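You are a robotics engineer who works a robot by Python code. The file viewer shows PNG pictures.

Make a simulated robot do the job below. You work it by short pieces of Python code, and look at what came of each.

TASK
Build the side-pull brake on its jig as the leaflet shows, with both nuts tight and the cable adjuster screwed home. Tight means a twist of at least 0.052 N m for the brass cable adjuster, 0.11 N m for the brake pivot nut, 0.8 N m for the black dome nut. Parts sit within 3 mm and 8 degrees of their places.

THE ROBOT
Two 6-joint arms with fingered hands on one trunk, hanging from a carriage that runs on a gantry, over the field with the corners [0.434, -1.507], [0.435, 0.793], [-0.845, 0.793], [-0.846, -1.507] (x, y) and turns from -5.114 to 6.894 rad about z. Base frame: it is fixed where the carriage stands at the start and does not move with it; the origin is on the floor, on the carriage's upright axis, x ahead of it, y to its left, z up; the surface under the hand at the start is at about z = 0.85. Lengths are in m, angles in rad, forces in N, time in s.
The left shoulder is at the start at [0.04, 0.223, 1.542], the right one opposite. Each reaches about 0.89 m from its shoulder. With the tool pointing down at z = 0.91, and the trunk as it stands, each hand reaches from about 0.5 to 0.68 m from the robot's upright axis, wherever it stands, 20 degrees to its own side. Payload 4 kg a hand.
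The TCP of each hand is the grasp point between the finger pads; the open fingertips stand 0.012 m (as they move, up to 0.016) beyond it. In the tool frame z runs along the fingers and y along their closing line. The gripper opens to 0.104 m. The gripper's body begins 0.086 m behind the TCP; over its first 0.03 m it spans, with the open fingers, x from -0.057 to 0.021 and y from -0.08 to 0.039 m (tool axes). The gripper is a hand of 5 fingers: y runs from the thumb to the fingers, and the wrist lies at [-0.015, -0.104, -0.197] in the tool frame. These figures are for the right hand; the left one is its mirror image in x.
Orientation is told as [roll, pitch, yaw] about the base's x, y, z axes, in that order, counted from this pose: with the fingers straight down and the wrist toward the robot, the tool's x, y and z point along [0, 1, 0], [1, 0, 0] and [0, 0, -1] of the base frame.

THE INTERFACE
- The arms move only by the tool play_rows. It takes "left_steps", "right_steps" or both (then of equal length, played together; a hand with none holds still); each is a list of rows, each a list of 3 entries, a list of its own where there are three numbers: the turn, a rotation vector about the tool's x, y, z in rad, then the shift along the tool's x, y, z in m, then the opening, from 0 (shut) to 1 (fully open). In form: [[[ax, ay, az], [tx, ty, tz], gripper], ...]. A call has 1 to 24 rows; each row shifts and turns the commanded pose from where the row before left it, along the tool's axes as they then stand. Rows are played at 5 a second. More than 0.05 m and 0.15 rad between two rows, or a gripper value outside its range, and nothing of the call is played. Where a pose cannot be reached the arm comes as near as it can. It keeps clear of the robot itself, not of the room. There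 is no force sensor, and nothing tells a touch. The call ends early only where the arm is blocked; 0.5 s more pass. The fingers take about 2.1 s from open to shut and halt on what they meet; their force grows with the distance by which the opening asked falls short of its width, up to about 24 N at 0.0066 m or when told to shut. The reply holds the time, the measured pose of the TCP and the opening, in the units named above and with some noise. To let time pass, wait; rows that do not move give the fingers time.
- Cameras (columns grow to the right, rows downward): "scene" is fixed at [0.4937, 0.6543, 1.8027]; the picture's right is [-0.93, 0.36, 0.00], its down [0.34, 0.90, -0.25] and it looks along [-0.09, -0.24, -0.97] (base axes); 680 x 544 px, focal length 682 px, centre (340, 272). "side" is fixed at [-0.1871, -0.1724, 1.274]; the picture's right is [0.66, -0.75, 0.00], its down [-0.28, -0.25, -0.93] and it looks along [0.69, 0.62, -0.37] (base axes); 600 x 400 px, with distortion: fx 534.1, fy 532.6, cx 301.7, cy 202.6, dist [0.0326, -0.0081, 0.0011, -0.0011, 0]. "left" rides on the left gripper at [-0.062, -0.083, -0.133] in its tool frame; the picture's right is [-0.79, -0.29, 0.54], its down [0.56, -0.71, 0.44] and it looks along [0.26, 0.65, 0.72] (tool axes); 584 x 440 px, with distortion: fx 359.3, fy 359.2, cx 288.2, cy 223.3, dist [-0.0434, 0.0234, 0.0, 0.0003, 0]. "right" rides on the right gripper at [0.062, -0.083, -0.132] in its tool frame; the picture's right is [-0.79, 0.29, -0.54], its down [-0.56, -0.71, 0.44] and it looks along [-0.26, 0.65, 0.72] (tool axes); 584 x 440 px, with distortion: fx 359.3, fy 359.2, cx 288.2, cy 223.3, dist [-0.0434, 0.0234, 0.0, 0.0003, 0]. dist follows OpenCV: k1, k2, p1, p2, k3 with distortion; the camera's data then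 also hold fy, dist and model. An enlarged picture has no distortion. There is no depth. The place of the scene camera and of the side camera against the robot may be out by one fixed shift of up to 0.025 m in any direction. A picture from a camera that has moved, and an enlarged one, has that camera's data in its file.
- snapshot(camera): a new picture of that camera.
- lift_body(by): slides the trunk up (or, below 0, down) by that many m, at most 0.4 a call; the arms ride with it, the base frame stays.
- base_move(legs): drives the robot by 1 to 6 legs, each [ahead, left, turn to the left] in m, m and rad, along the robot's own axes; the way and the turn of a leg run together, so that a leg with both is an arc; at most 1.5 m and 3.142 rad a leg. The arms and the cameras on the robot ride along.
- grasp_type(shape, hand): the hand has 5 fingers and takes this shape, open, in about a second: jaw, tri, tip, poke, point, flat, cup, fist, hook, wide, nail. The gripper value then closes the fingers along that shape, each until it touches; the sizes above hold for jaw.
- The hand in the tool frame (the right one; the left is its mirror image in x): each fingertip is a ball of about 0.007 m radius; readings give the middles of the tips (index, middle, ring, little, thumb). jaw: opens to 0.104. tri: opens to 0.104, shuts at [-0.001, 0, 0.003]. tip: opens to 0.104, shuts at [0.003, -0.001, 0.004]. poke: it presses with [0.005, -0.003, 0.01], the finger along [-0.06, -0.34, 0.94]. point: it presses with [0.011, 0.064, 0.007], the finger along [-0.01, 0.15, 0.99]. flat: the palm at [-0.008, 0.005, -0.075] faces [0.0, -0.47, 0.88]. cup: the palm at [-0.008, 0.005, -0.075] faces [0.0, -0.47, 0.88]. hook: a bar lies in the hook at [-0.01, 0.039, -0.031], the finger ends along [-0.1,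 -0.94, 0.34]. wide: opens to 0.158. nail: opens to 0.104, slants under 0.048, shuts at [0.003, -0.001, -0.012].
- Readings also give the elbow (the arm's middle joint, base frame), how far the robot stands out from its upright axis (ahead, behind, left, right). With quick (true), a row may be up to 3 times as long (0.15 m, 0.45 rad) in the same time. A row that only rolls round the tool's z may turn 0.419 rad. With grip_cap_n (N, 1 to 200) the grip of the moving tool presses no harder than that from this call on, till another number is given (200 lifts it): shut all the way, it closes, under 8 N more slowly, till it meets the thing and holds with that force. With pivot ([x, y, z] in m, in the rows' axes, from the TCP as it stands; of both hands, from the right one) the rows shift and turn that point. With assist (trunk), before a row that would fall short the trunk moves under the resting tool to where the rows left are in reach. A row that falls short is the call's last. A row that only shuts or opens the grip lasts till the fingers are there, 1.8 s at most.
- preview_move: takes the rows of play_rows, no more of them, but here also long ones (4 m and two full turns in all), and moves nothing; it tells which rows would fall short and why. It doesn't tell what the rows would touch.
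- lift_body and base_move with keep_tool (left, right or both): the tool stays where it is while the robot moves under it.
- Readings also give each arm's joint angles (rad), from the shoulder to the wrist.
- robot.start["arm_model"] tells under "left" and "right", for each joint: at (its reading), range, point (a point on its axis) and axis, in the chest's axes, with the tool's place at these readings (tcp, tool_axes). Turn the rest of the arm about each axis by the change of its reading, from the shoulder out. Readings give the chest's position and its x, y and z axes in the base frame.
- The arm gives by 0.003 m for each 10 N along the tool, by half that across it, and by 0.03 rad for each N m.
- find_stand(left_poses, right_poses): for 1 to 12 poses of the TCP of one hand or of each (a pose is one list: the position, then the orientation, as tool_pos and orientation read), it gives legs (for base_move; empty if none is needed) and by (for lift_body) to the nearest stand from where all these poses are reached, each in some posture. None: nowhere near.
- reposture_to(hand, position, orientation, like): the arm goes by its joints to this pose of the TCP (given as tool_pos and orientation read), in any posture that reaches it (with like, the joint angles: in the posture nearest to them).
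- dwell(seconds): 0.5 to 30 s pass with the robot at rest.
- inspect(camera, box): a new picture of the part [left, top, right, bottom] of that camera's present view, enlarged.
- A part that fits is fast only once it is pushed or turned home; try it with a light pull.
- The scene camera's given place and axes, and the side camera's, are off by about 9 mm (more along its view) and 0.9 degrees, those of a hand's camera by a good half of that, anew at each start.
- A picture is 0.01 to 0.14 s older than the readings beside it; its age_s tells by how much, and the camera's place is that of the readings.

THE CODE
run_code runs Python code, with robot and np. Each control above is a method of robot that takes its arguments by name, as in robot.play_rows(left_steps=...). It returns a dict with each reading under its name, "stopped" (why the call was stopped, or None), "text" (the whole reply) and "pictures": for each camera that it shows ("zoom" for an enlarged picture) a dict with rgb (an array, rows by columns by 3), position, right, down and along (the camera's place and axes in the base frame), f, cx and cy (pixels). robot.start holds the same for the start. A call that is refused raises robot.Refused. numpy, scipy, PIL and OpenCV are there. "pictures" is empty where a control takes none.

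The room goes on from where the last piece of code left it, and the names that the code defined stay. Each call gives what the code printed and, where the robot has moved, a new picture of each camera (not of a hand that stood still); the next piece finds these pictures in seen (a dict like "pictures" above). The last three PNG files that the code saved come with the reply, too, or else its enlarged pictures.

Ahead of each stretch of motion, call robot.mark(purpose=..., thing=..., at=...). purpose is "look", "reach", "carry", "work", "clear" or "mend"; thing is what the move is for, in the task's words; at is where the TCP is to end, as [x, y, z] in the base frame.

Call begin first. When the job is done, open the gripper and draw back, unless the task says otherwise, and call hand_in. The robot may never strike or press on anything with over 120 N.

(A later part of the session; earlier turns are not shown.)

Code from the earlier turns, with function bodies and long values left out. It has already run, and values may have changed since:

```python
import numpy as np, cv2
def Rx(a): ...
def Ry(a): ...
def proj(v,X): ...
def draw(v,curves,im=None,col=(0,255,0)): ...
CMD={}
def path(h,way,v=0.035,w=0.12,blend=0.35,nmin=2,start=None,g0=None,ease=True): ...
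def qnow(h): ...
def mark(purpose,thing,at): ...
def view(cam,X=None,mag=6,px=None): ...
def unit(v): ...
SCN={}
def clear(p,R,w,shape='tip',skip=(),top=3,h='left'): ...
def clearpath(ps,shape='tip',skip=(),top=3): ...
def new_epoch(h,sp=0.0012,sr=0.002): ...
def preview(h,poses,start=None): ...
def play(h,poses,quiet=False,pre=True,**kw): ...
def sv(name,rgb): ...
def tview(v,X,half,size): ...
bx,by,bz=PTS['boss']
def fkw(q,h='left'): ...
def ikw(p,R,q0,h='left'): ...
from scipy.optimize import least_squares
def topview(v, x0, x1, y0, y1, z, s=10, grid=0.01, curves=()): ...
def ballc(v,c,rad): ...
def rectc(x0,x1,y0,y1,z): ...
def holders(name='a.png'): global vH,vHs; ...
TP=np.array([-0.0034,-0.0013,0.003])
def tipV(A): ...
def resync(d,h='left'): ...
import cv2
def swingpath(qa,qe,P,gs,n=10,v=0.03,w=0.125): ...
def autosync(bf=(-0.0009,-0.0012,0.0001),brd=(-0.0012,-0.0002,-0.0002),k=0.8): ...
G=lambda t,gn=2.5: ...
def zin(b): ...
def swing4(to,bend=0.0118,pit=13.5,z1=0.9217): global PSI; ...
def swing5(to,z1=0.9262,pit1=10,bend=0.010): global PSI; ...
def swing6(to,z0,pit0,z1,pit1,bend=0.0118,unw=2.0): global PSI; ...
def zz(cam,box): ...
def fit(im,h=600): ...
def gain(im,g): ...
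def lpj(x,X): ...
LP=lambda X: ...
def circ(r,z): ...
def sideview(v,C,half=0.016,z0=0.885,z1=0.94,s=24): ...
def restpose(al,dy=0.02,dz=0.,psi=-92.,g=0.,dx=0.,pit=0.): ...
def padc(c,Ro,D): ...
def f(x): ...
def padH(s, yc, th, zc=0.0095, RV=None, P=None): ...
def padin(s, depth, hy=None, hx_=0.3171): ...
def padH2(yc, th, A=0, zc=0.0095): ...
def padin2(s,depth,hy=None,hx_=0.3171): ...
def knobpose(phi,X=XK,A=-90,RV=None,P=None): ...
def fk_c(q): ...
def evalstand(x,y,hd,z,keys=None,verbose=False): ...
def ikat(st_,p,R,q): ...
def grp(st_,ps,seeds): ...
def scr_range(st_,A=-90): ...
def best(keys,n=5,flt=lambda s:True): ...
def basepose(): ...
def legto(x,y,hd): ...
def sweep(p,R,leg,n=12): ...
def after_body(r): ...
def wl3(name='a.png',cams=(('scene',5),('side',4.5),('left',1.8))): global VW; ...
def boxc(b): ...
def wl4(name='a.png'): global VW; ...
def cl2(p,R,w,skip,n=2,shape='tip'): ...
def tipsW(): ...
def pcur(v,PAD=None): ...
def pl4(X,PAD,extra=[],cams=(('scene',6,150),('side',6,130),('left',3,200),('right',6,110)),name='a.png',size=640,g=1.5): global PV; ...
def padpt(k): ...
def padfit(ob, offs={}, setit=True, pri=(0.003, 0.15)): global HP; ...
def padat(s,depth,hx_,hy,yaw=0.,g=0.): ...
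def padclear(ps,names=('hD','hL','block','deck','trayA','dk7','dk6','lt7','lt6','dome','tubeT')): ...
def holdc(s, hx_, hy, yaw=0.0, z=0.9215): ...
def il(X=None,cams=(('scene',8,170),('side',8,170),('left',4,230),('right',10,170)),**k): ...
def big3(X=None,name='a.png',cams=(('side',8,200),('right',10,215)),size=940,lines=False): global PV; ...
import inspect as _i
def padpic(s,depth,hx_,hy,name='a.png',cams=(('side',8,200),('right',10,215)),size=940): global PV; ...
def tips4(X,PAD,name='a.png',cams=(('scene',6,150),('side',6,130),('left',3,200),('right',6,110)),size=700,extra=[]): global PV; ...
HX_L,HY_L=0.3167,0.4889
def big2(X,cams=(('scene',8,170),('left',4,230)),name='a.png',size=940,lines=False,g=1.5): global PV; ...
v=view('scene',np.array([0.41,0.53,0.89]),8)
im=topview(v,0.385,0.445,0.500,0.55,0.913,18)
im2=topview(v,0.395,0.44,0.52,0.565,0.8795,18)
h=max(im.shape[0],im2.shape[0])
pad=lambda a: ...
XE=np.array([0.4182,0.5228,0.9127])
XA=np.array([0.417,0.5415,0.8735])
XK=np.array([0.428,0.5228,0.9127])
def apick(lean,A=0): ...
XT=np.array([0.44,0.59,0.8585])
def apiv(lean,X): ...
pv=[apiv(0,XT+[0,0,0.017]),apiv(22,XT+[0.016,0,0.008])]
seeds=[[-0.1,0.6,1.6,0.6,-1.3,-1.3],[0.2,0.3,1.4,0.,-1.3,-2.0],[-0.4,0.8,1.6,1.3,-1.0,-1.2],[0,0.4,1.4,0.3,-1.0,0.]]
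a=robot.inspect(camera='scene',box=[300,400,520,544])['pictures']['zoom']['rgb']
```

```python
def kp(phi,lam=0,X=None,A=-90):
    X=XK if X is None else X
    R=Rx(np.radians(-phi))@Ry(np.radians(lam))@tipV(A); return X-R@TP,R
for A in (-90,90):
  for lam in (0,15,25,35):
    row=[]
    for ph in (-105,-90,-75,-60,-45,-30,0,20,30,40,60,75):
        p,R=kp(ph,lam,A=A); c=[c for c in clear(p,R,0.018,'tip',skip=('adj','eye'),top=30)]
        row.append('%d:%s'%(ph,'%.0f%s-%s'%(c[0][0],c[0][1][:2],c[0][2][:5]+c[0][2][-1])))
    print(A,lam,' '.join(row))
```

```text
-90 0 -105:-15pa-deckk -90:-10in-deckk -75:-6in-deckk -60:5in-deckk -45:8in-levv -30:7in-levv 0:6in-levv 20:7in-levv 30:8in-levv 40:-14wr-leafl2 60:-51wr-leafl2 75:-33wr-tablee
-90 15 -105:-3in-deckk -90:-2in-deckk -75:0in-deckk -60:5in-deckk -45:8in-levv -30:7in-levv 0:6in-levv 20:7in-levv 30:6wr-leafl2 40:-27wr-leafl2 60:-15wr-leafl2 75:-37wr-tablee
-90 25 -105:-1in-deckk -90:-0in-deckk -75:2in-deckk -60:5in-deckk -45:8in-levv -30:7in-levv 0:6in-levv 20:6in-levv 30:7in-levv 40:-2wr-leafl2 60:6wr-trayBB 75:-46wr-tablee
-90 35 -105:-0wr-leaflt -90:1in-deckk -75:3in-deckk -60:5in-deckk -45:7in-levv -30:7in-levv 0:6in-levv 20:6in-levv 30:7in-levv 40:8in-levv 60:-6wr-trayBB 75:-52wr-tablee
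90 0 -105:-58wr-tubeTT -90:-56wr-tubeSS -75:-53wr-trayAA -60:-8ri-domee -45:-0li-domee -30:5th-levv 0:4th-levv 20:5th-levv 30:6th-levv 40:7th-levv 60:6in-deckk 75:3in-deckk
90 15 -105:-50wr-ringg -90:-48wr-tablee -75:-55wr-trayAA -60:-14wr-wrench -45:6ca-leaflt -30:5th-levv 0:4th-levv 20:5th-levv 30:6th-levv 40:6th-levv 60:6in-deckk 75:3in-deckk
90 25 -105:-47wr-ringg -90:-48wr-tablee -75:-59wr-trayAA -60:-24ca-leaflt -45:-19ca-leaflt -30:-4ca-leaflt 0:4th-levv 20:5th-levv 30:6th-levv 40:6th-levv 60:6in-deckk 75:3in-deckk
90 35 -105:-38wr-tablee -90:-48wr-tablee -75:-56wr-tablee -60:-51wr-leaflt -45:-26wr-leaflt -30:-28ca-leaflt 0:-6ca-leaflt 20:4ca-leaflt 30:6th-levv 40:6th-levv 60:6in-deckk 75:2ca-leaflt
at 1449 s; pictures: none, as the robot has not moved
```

```python
def strokeq(st_,lam=0,phs=range(-62,33,10)):
    for q0 in ([-0.1,0.6,1.6,0.6,-1.3,-1.3],[0.2,0.3,1.4,0.,-1.3,-2.0],[-0.4,0.8,1.6,1.3,-1.0,-1.2]):
        q,m=ikat(st_,*kp(phs[0],lam),q0)
        if q is not None and m>0.05 and q[4]<0: break
    else: return None,-1
    qs=[]; mm=9
    for ph in phs:
        q,m=ikat(st_,*kp(ph,lam),q)
        if q is None: return None,-1
        qs.append(q); mm=min(mm,m)
    return np.array(qs),mm
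res=[]
for x in (0.0,0.05,0.1):
  for y in (0.1,0.2,0.3):
    for hd in (0,-0.2,-0.4,-0.6):
      st_=(x,y,hd,1.4995); qs,m=strokeq(st_)
      if qs is None or m<0.1: continue
      a=grp(st_,[apick(6)],seeds); b=grp(st_,pv,seeds)
      res.append((round(min(m,a[0],b[0]),2),st_,round(m,2),a[0],b[0],np.abs(np.diff(qs,axis=0)).max().round(2)))
for r_ in sorted(res,reverse=True)[:12]: print(r_)
print(strokeq((0.07,0.2,-0.3,1.4995))[0].round(2))
```

```text
(np.float64(0.27), (0.0, 0.2, -0.4, 1.4995), np.float64(0.27), 0.34, 0.42, np.float64(0.41))
(np.float64(0.23), (0.05, 0.2, -0.4, 1.4995), np.float64(0.23), 0.28, 0.34, np.float64(0.53))
(np.float64(0.18), (0.1, 0.2, -0.4, 1.4995), np.float64(0.18), 0.22, 0.24, np.float64(0.7))
(np.float64(0.14), (0.1, 0.1, 0, 1.4995), np.float64(0.14), 0.35, 0.63, np.float64(0.42))
(0.13, (0.1, 0.1, -0.2, 1.4995), np.float64(0.32), 0.13, 0.62, np.float64(0.4))
(0.08, (0.0, 0.3, -0.6, 1.4995), np.float64(0.2), 0.43, 0.08, np.float64(0.72))
(-0.0, (0.0, 0.2, -0.6, 1.4995), np.float64(0.14), 0.24, -0.0, np.float64(1.07))
(-1.0, (0.05, 0.3, -0.6, 1.4995), np.float64(0.11), 0.33, -1.0, np.float64(0.88))
[[-0.29  0.03  1.66 -0.47 -1.35 -0.97]
 [-0.34  0.13  1.78 -0.21 -1.37 -0.98]
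 [-0.39  0.26  1.87  0.07 -1.35 -0.94]
 [-0.45  0.42  1.92  0.36 -1.26 -0.88]
 [-0.52  0.59  1.93  0.66 -1.09 -0.86]
 [-0.57  0.74  1.89  0.97 -0.9  -0.93]
 [-0.59  0.86  1.81  1.37 -0.77 -1.14]
 [-0.56  0.91  1.67  1.8  -0.79 -1.47]
 [-0.48  0.9   1.46  2.1  -0.95 -1.74]
 [-0.36  0.84  1.21  2.25 -1.19 -1.9 ]]
at 1449 s; pictures: none, as the robot has not moved
```

```python
S3=(0.01,0.195,-0.38,1.4995)
qs,m=strokeq(S3); print(m,np.abs(np.diff(qs,axis=0)).max(),grp(S3,[apick(6)],seeds),grp(S3,pv,seeds)[0])
leg=legto(*S3[:3]); print(leg)
pk=apick(6); hov=(pk[0]+[0,0.012,0.105],pk[1])
qh,m=ikat(S3,hov[0],hov[1],grp(S3,[apick(6)],seeds)[1][0]); print(qh.round(2),m)
ph,Rh=fkw(qh); print(ph)
p0,Rc=CMD['left']; up1=p0+[0,0,0.018]
qa=ikw(up1,Rc,qnow('left'))
P=np.array([up1,up1+[0,-0.005,0.05],ph+[0,0.05,0.04],ph])
ps,qs_=swingpath(qa,qh,P,[0.15,0.21],v=0.03,w=0.125)
ps=[(p0+[0,0,0.006],Rc,0.15),(up1,Rc,0.15)]+ps
print(len(ps),clearpath(ps[2:],'tip',top=4)); print(qs_[::3].round(2))
sw=[(p,R,0.21) for p,R,g in sweep(ph,Rh,leg)]; print(clearpath(sw,'tip',top=4),sw[-1][0])
pr,Rr=CMD['right']; swr=sweep(pr,Rr,leg); print([np.round(s[0],3) for s in swr[::4]])
pr2,Rr2=swr[-1][:2]; cp=pr2+Rr2@[0.062,-0.083,-0.132]; ax=[Rr2@np.array(a) for a in ([-0.79,0.29,-0.54],[-0.56,-0.71,0.44],[-0.26,0.65,0.72])]
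for X in (XE,XA,XT):
    d=X-cp; print(cp.round(3),288+359*d@ax[0]/(d@ax[2]),223+359*d@ax[1]/(d@ax[2]))
print(preview('left',ps[:24]))
```

```text
0.25638770649156906 0.40869710114227464 (0.33, [array([-0.6316,  0.4922,  1.6148, -0.1828, -0.5282,  1.2338])]) 0.42
[-0.10600827867249238, 0.31147937584200175, -0.375]
[-0.96  0.92  1.96 -0.22 -0.68  1.72] 0.19253271620241796
[0.2983 0.3555 0.9813]
14 [(20.7, 'thumb', 'padB', 0), (28.9, 'thumb', 'hL', 0), (28.9, 'thumb', 'padF', 0), (35.1, 'index', 'padB', 0)]
[[-0.54  0.56  1.31 -1.42 -0.82  1.54]
 [-0.77  0.73  1.63 -1.03 -0.77  1.6 ]
 [-0.99  0.97  1.87 -0.63 -0.73  1.66]
 [-0.99  0.98  1.95 -0.33 -0.69  1.7 ]]
[(38.5, 'index', 'dome', 7), (40.3, 'thumb', 'padF', 5), (43.9, 'thumb', 'padB', 7), (46.4, 'index', 'padF', 4)] [0.4146 0.5565 0.9813]
[array([ 0.425, -0.177,  1.037]), array([ 0.388, -0.117,  1.037]), array([ 0.358, -0.053,  1.037]), array([0.337, 0.014, 1.037])]
[ 0.221 -0.05   1.139] 179.63724609148113 50.80219659696519
[ 0.221 -0.05   1.139] 166.33012439203216 64.73977041346038
[ 0.221 -0.05   1.139] 171.68016504783503 63.52134805745061
[]
at 1449 s; pictures: scene, side
```

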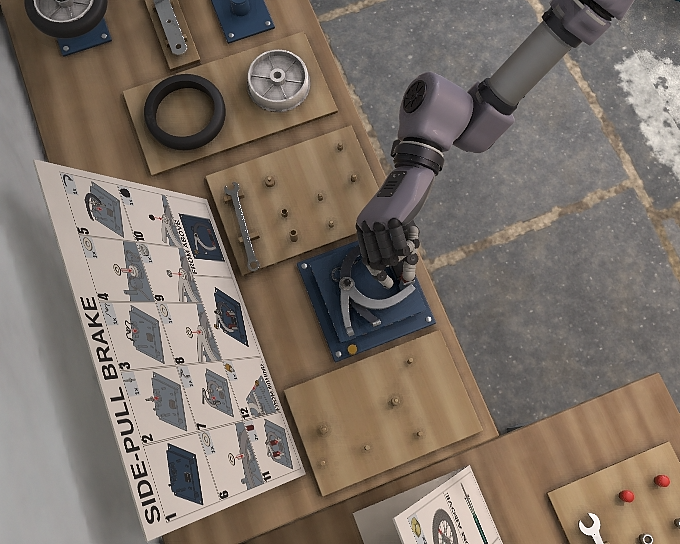

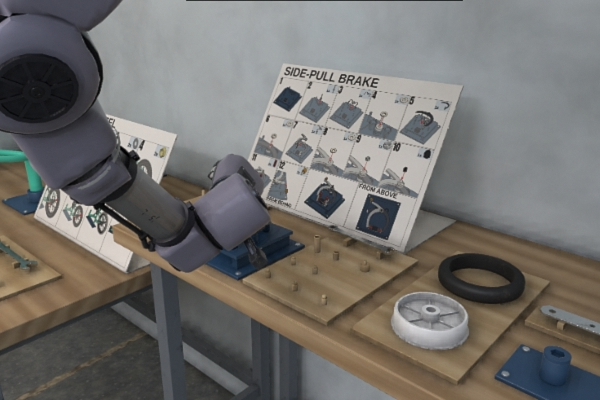

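```python
mark('clear','brake pad',ph)
r=play('left',ps)
print({k:v for k,v in r.items() if 'elbow' in k})
holders('a.png')
```

```text
left756 t 1452.1 cmd [0.2983 0.3555 0.9813] rpy [-5.6  1.8 38. ] w 0.0219 | read-cmd [ 0.  -0.1  1.5] fk-cmd [ 0.2 -0.4  1.6] rot [1. 3. 1.] 
{'left_elbow': [-0.0597, 0.3716, 1.3569], 'right_elbow': [0.1004, -0.3694, 1.1548]}
at 1452 s; pictures: scene, left, side, a.png
```

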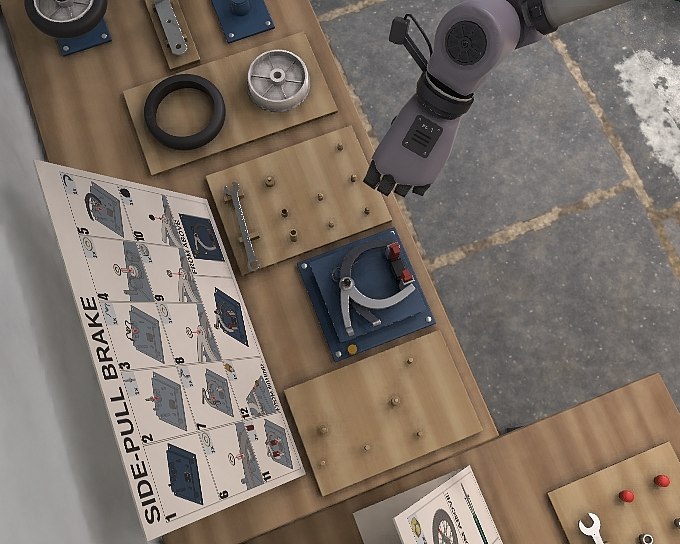

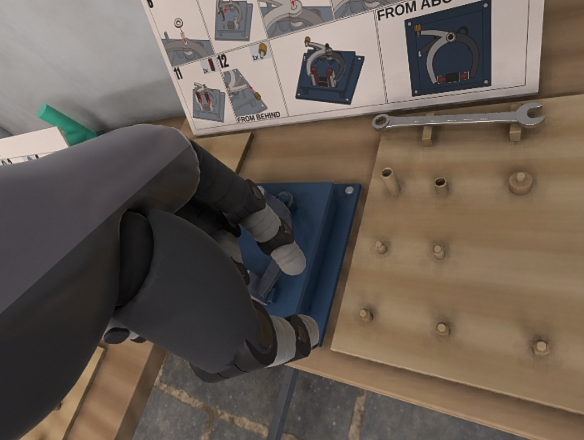

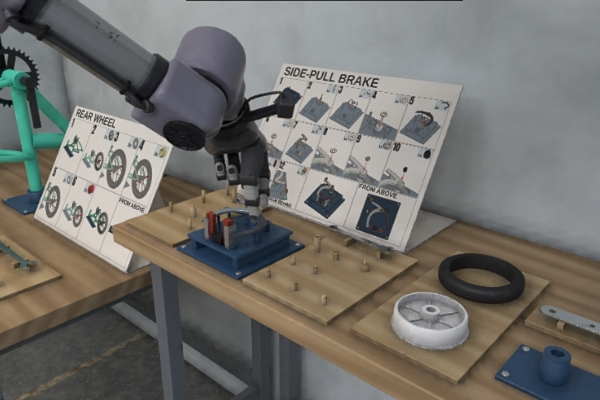

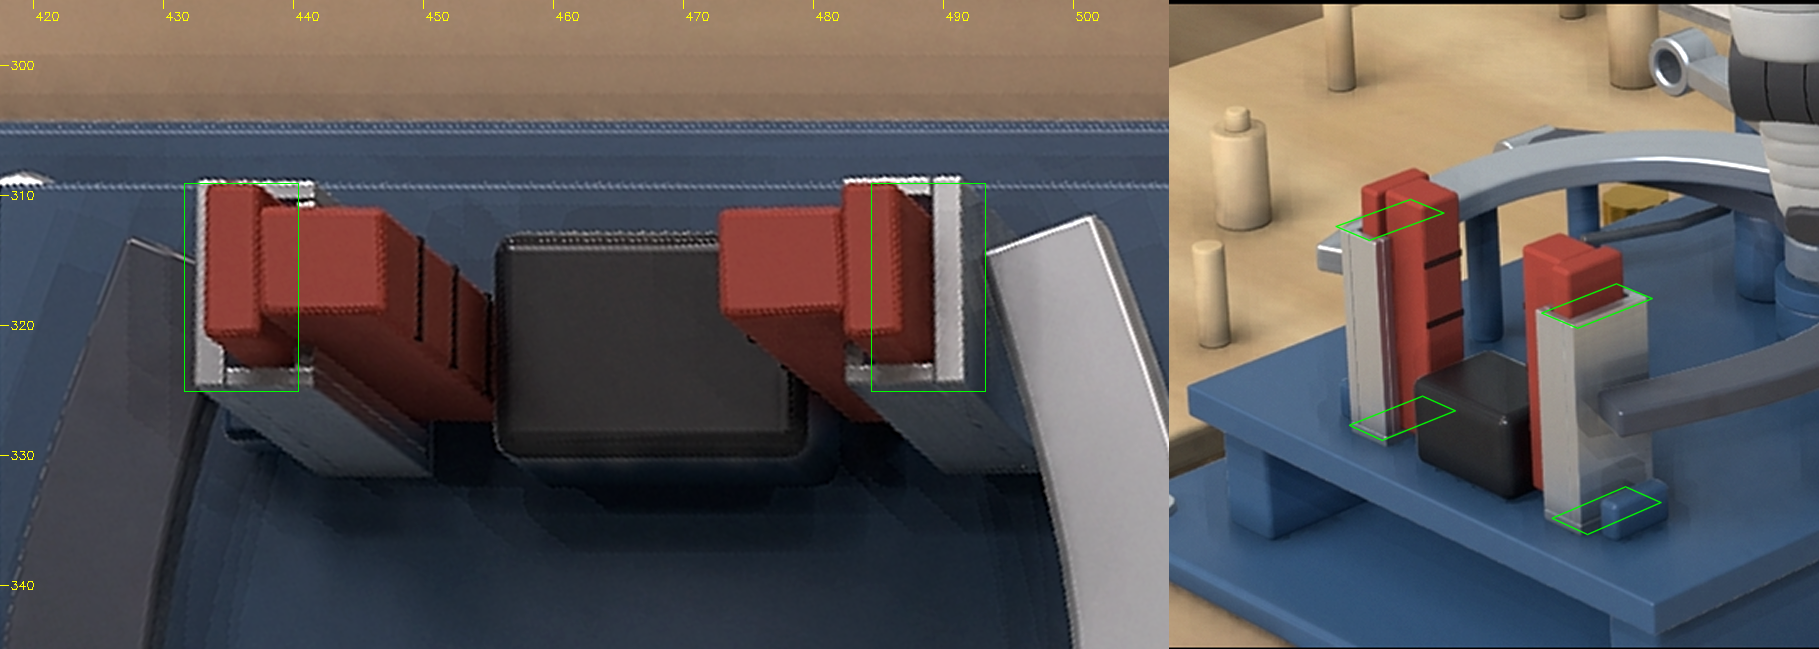

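```python
def circx(c,r,ax=np.array([1.,0,0]),n=40):
    e1=unit(np.cross(ax,[0.01,0.02,1.]) if abs(ax[2])<0.9 else np.cross(ax,[0,1.,0])); e2=np.cross(ax,e1)
    return np.array([c+r*(np.cos(t)*e1+np.sin(t)*e2) for t in np.linspace(0,2*np.pi,n)])
def eyec(E=None,L=0.008,ro=0.006,ri=0.0036):
    E=XE if E is None else E
    return [circx(E,ro),circx(E-[L,0,0],ro),circx(E-[L,0,0],ri),circx(E,ri)]
PV={}; ims=[]; X=XE-[0.004,0,0]
for cm,m,h_ in (('scene',10,110),('side',12,110),('right',14,110)):
    t=tview(view(cm,X,m),X,h_,630); PV[cm]=t; ims.append((draw(G(t,1.4),[]),draw(G(t,1.4),eyec())))
sv('a.png',np.vstack([np.hstack([i[0] for i in ims]),np.hstack([i[1] for i in ims])]))
```

```text
at 1452 s; pictures: a.png
```

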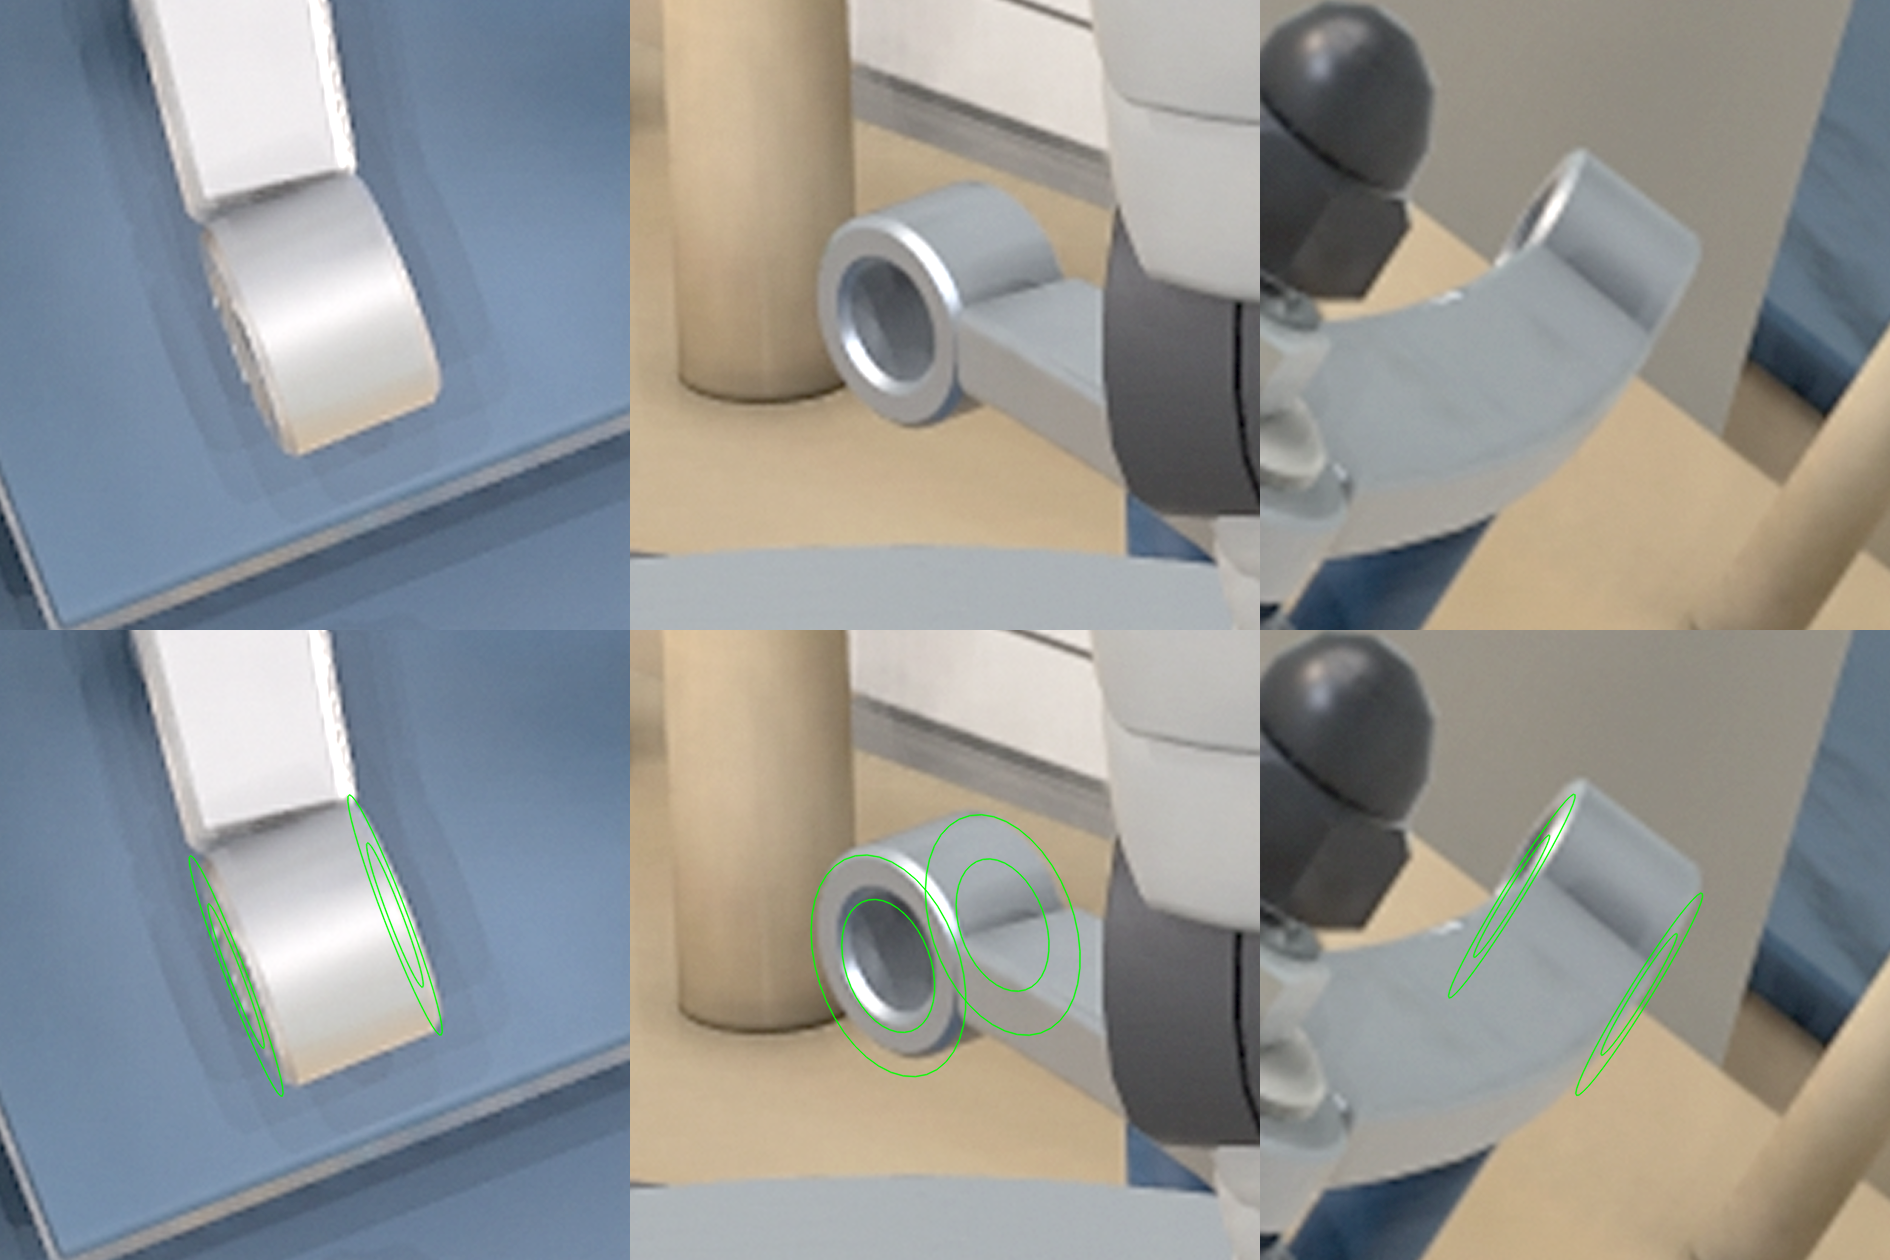

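```python
XE=np.array([0.4178,0.5227,0.9134])
leg=legto(*S3[:3])
mark('reach','cable adjuster',pk[0])
r=robot.base_move(legs=[leg]); after_body(r)
print(CMD['left'][0],qnow('left').round(2))
```

```text
stopped: None base [0.0077, 0.1891, -0.387] chest [0.0099, 0.1946, 1.4992]
left fk [0.4188 0.5544 0.9825] read [0.4176 0.5541 0.9818]
right fk [0.341  0.012  1.0357] read [0.34   0.0102 1.0363]
[0.4182 0.5542 0.9821] [-0.96  0.93  1.96 -0.22 -0.68  1.73]
at 1454 s; pictures: scene, right, left, side
```

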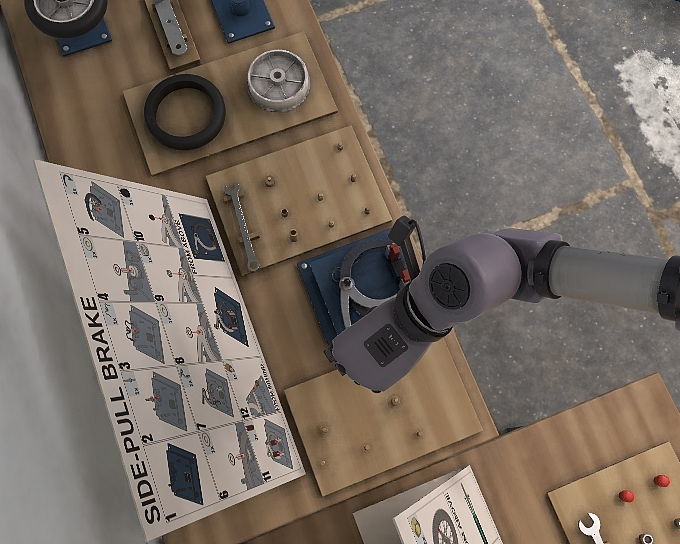

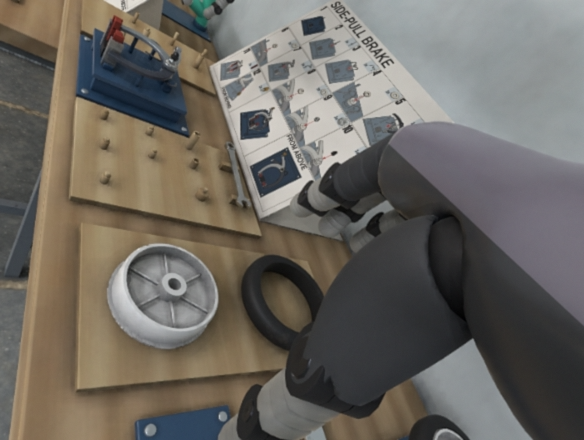

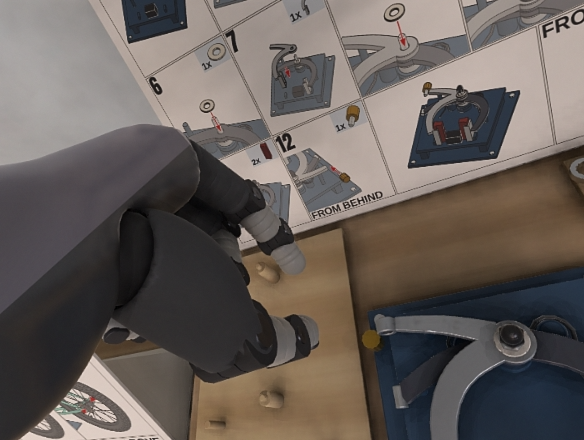

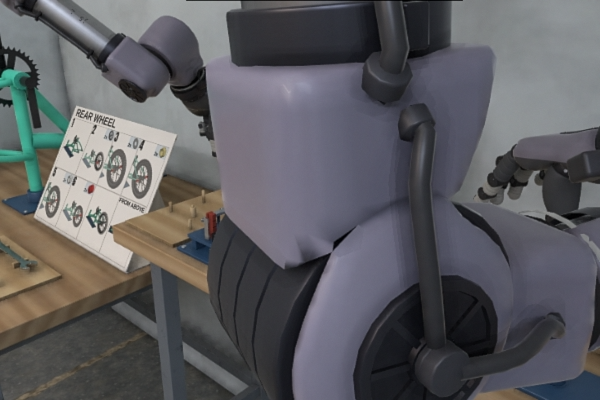

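```python
def adjc(c,a,Lk=0.012,rk=0.0064,Ls=0.0105,rs=0.003):
    # c: knob centre, a: unit axis toward the shank's tip
    a=unit(np.asarray(a,float))
    return [circx(c-a*Lk/2,rk,a),circx(c+a*Lk/2,rk,a),circx(c+a*(Lk/2+Ls),rs,a),np.array([c-a*Lk/2,c+a*(Lk/2+Ls)])]
X=np.array([0.417,0.535,0.89]); t=tview(view('left',X,5),X,230,900); PV={'left':t}
a=draw(G(t,1.8),adjc(XA,[0,0,-1])+eyec(L=0.0078,ro=0.00585))
z=robot.inspect(camera='left',box=[270,95,390,215])['pictures']['zoom']['rgb']
sv('a.png',a); sv('b.png',np.clip(cv2.resize(z,None,fx=2,fy=2,interpolation=cv2.INTER_CUBIC)*1.4,0,255))
z=robot.inspect(camera='left',box=[410,70,480,130])['pictures']['zoom']['rgb'];sv('c.png',np.clip(cv2.resize(z,None,fx=1.5,fy=1.5,interpolation=cv2.INTER_CUBIC)*1.4,0,255))
```

```text
at 1454 s; pictures: a.png, b.png, c.png
```

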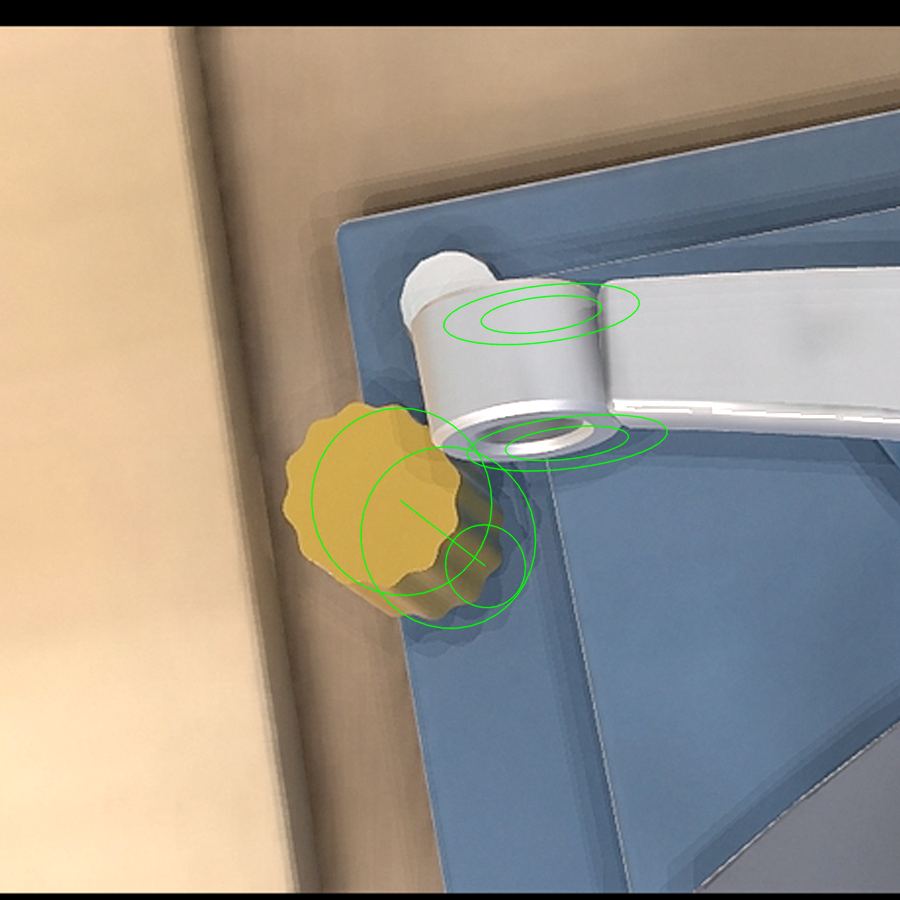

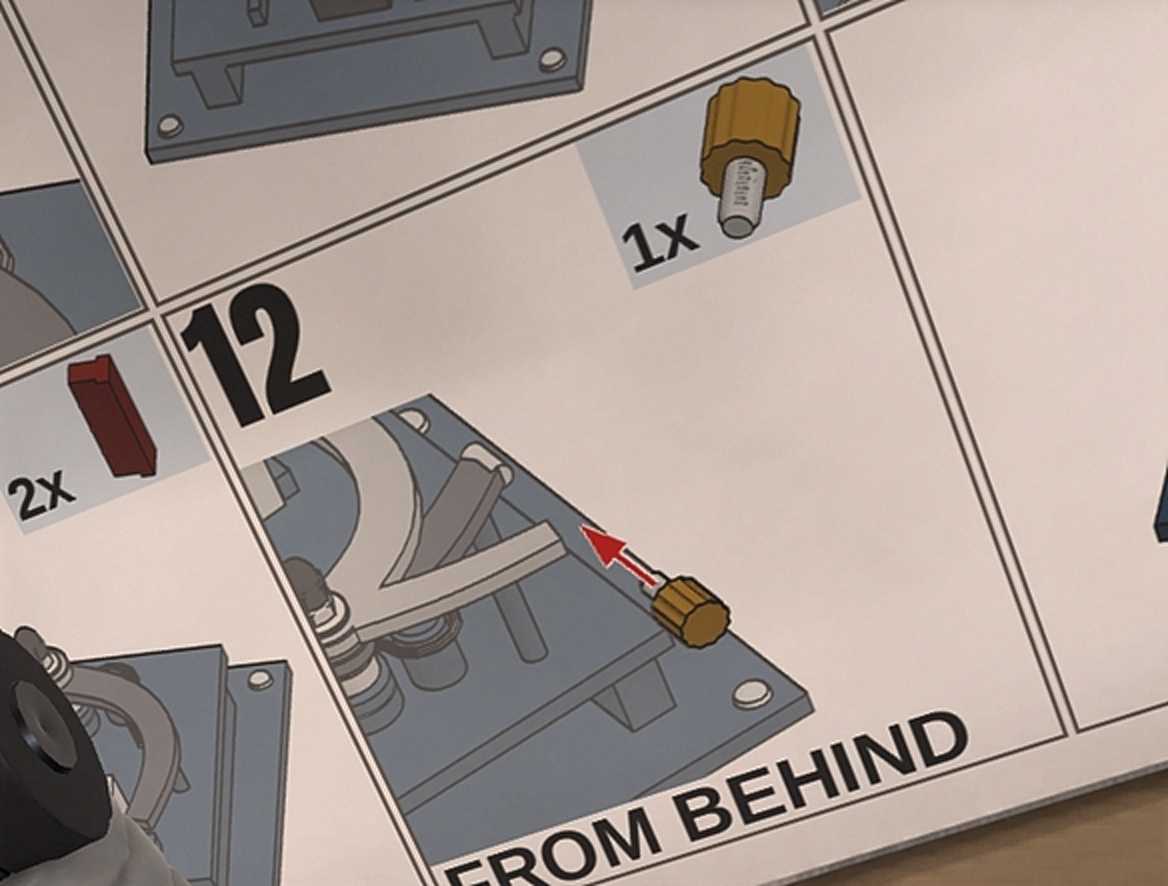

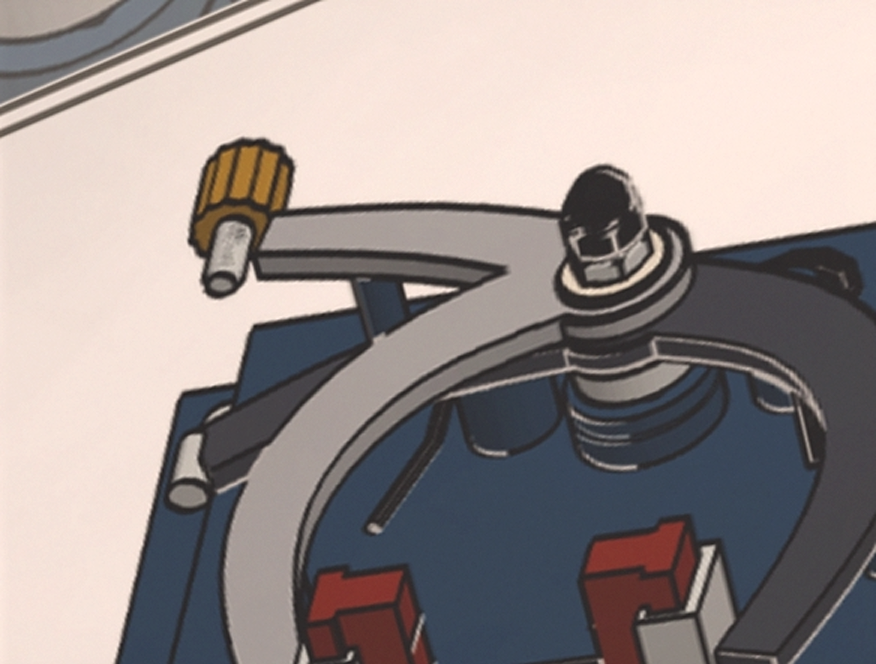

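```python
ims=[]
HCs=holdc(1,HX_L,HY_L-0.0004)+holdc(-1,0.3167,0.4355)
for X,m,h_ in ((np.array([0.405,0.5,0.915]),8,200),(np.array([0.317,0.462,0.915]),8,200)):
    t=tview(view('right',X,m),X,h_,800); ims.append(draw(G(t,1.4),eyec(L=0.0078,ro=0.00585)+HCs+[circx(np.array([bx,by,0.9148]),0.0095,np.array([0,0,1.])),np.array([[bx,by,0.9148],[bx,by,0.9355]])]))
sv('a.png',np.hstack(ims))
X=np.array([0.39,0.48,0.91]); t=tview(view('left',X,2.5),X,250,900)
sv('b.png',draw(G(t,1.5),eyec(L=0.0078,ro=0.00585)+HCs+[circx(np.array([bx,by,0.9148]),0.0095,np.array([0,0,1.])),np.array([[bx,by,0.9148],[bx,by,0.9355]]),rectc(0.3007,0.4287,0.4065,0.529,0.884)]))
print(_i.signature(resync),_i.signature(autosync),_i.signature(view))
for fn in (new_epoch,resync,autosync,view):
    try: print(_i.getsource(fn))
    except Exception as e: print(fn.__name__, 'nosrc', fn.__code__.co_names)
```

```text
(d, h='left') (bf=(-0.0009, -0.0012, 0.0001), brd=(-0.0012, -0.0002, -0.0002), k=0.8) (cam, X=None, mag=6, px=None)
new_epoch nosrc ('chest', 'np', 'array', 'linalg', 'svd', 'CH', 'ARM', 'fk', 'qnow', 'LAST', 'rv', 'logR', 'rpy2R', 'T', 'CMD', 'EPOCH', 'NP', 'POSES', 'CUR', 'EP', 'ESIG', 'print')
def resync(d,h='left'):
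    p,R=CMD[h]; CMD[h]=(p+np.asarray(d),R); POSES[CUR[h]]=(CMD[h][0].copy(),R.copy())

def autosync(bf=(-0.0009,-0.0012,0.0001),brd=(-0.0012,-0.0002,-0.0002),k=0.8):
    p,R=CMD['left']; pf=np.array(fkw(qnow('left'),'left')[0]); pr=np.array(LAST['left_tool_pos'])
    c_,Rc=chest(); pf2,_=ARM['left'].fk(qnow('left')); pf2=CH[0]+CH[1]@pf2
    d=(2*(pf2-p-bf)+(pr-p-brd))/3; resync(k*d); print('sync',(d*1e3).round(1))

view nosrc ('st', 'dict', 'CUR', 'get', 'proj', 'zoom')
at 1454 s; pictures: a.png, b.png
```

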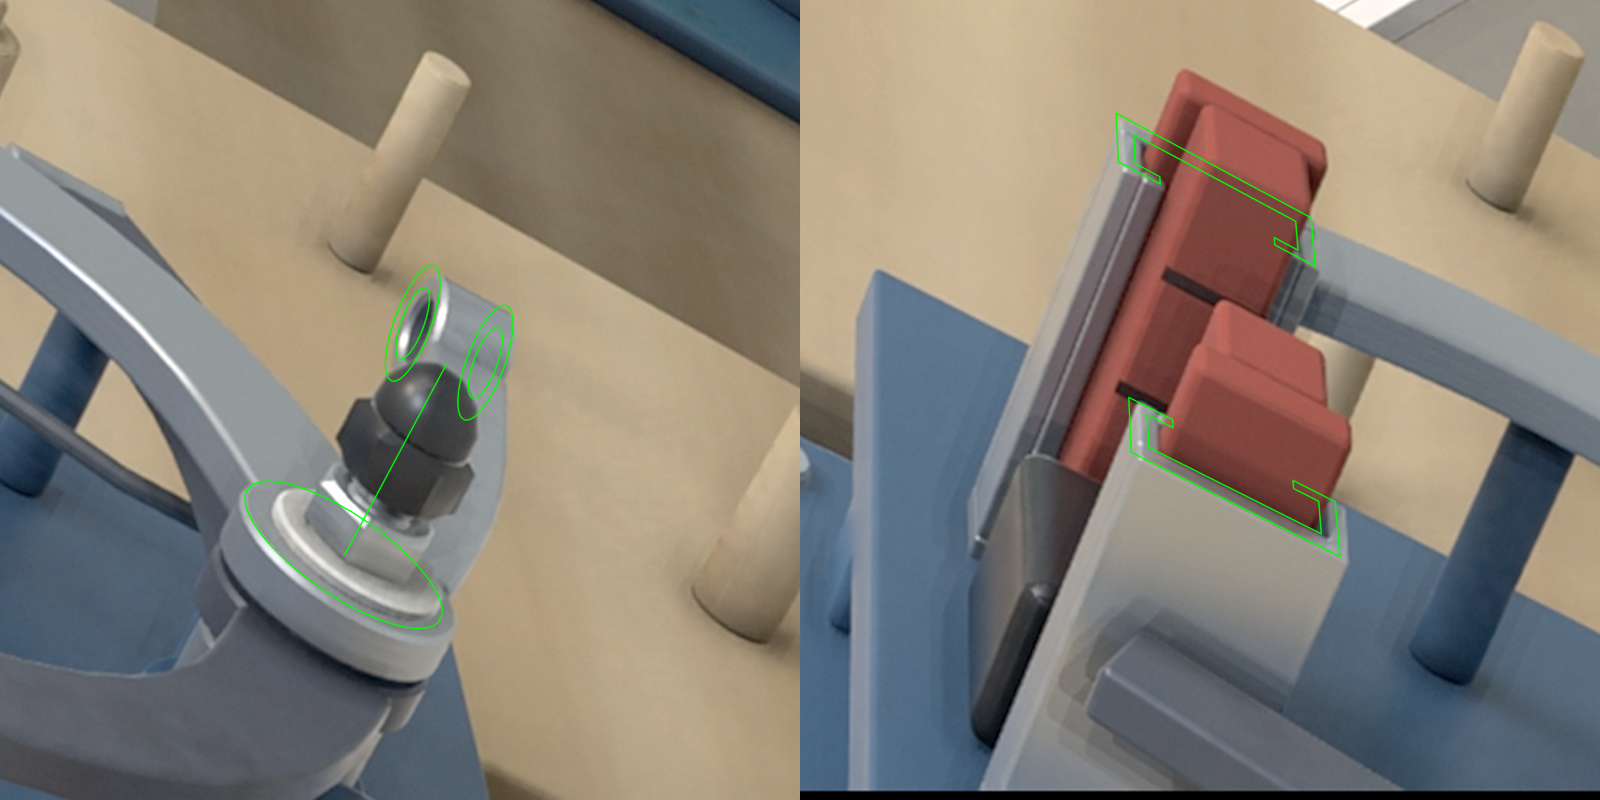

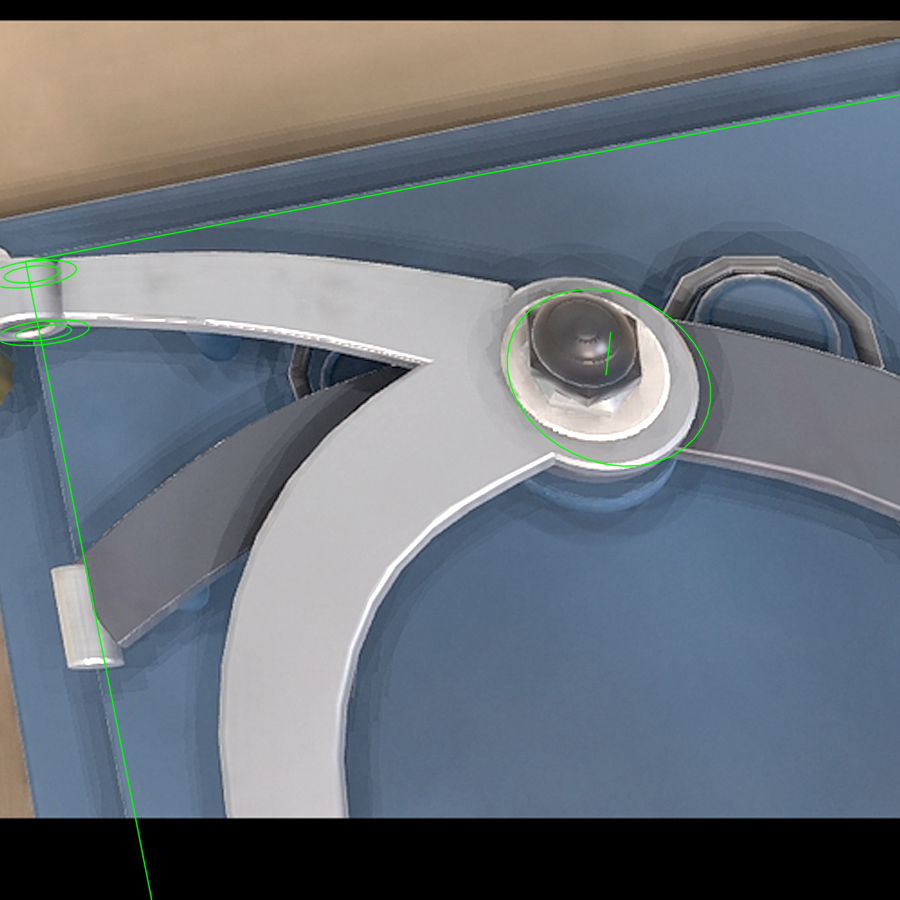

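```python
pk=apick(6)
way=[(pk[0]+[0,0.008,0.05],pk[1],0.19),(pk[0]+[0,0.0025,0.015],pk[1],0.19)]
ps=path('left',way,v=0.02); print(len(ps),clearpath(ps,'tip',top=3))
r=play('left',ps)
def adjpic(X,c,a,cams=(('left',4,230),('scene',6,150)),size=900,name='a.png',extra=[],g=1.7,balls=True):
    global PV
    PV={}; ims=[]; tw=tipsW()
    for cm,m,h_ in cams:
        t=tview(view(cm,X,m),X,h_,size); PV[cm]=t
        ims.append(draw(G(t,g),(adjc(c,a) if c is not None else [])+extra+([ballc(t,tw[0],0.007),ballc(t,tw[4],0.007)] if balls else [])))
    sv(name,np.hstack(ims))
adjpic(XA+[0,0,0.008],XA,[0,0,-1],extra=eyec(L=0.0078,ro=0.00585))
```

```text
7 [(5.0, 'thumb', 'adj', 6), (5.8, 'thumb', 'deck', 6), (6.5, 'index', 'adj', 6)]
left758 t 1457.0 cmd [0.4173 0.5479 0.8911] rpy [-5.6  1.8 16.5] w 0.0205 | read-cmd [-1.4 -1.2  0.6] fk-cmd [-0.3 -1.1 -0.1] rot [ 3.  3. -4.]
at 1457 s; pictures: scene, left, side, a.png
```

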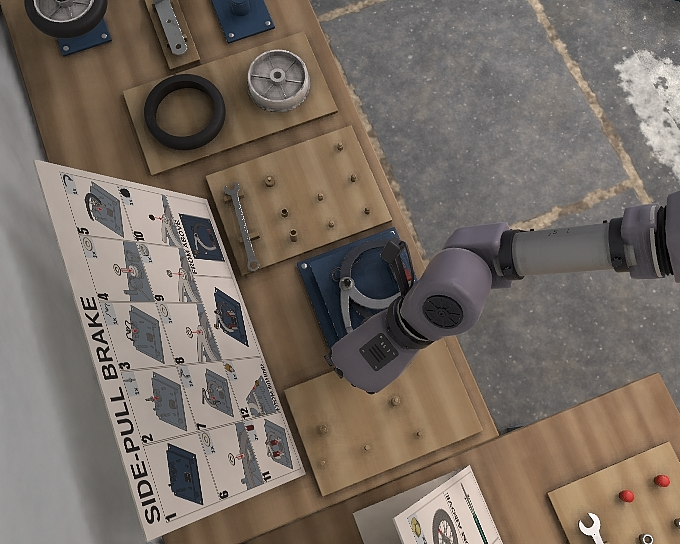

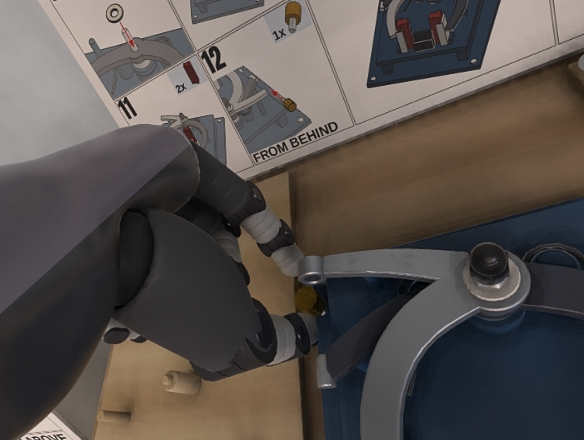

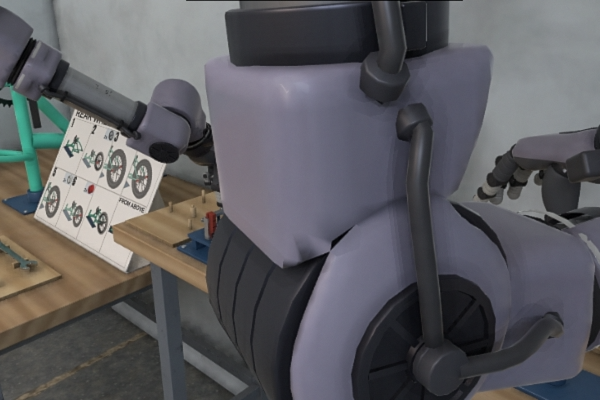

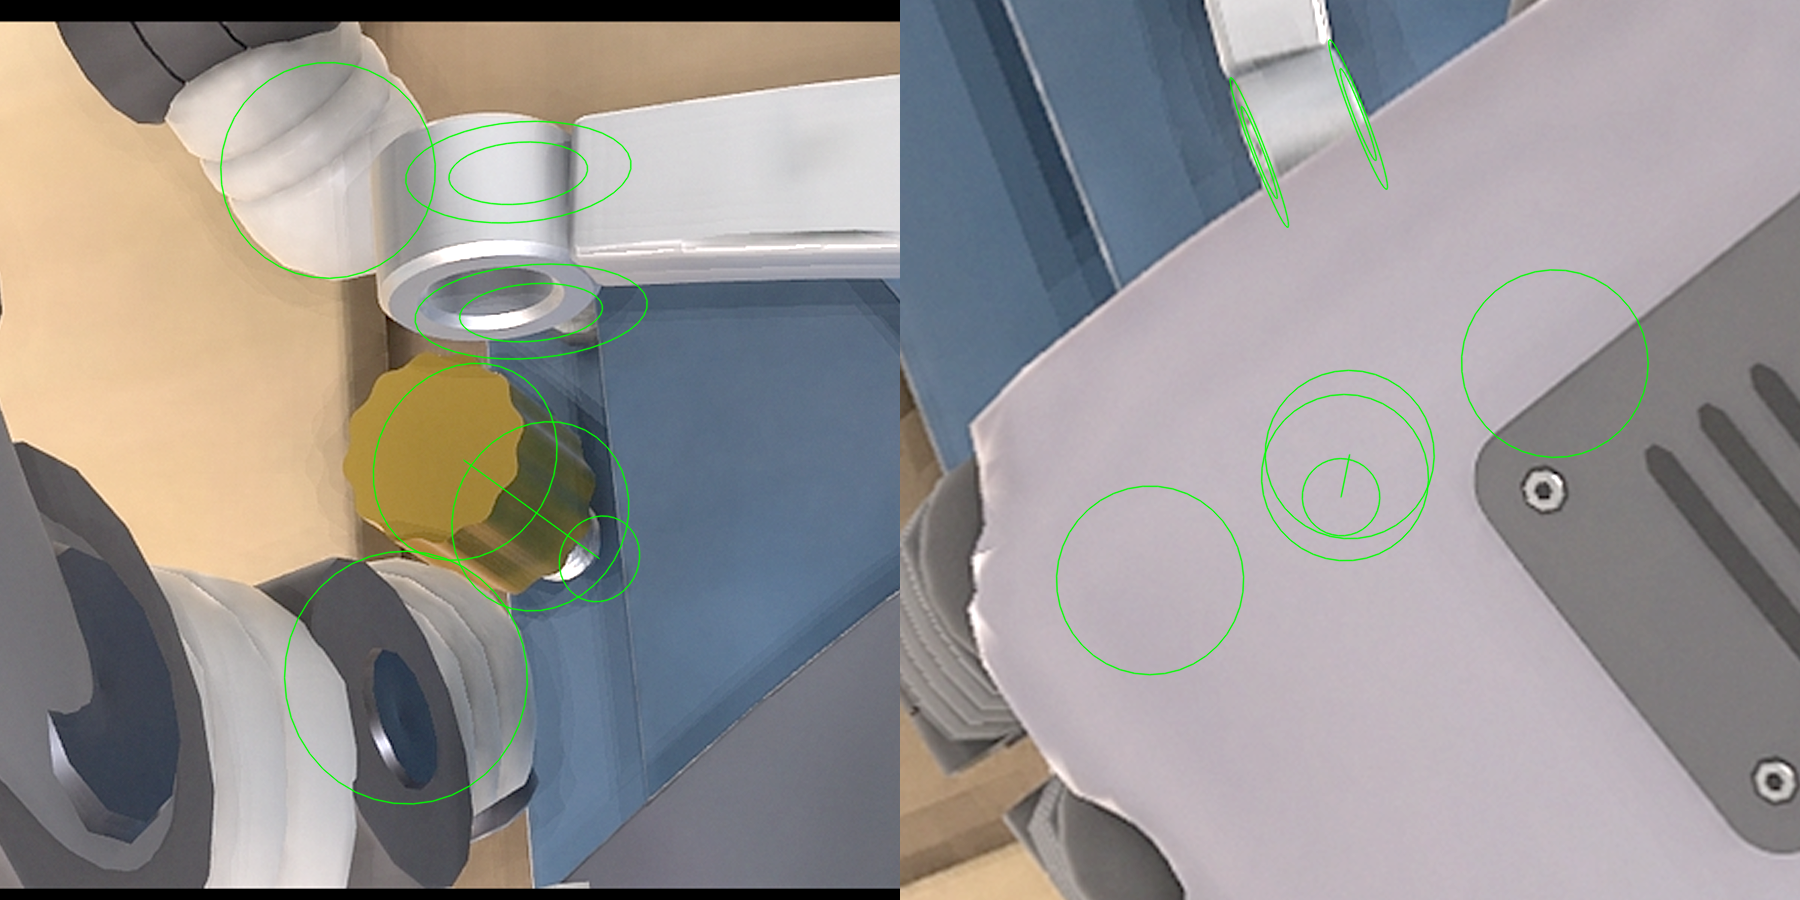

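```python
def shiftfit(ob,sig=(0.0015,0.0015,0.001),mean=(0,0,0),apply=True):
    # ob: (tile, world point, u, v); finds the hand's true offset from CMD
    def f(d):
        out=[]
        for t,X,u,w in ob:
            X=np.asarray(X)-d; s=np.linalg.norm(np.array(proj(t,X+np.array(t['right'])*0.001))-proj(t,X)); out+=list((np.array(proj(t,X))-[u,w])/s/0.2)
        return np.r_[out,(d-np.array(mean))/np.array(sig)]
    s=least_squares(f,np.zeros(3),x_scale=0.001); print('hand offset',(s.x*1e3).round(2),'res',(s.fun[:-3]*0.2).round(2))
    if apply: resync(s.x)
    return s.x
t=PV['left']
d=shiftfit([(t,XA+[0,0,0.006],433,450),(t,XE-[0.0078,0,0],490,293)],mean=(-0.0008,-0.0011,0.0003))
adjpic(XA+[0,0,0.008],XA,[0,0,-1],cams=(('left',4,230),),extra=eyec(L=0.0078,ro=0.00585))
tw=tipsW(); print(tw[[0,4]],(tw[0]+tw[4])/2)
```

```text
hand offset [-1.2  -1.95 -0.27] res [-0.04 -0.22  0.06  0.23]
[[0.4339 0.544  0.8876]
 [0.3997 0.54   0.889 ]] [0.4168 0.542  0.8883]
at 1457 s; pictures: a.png
```

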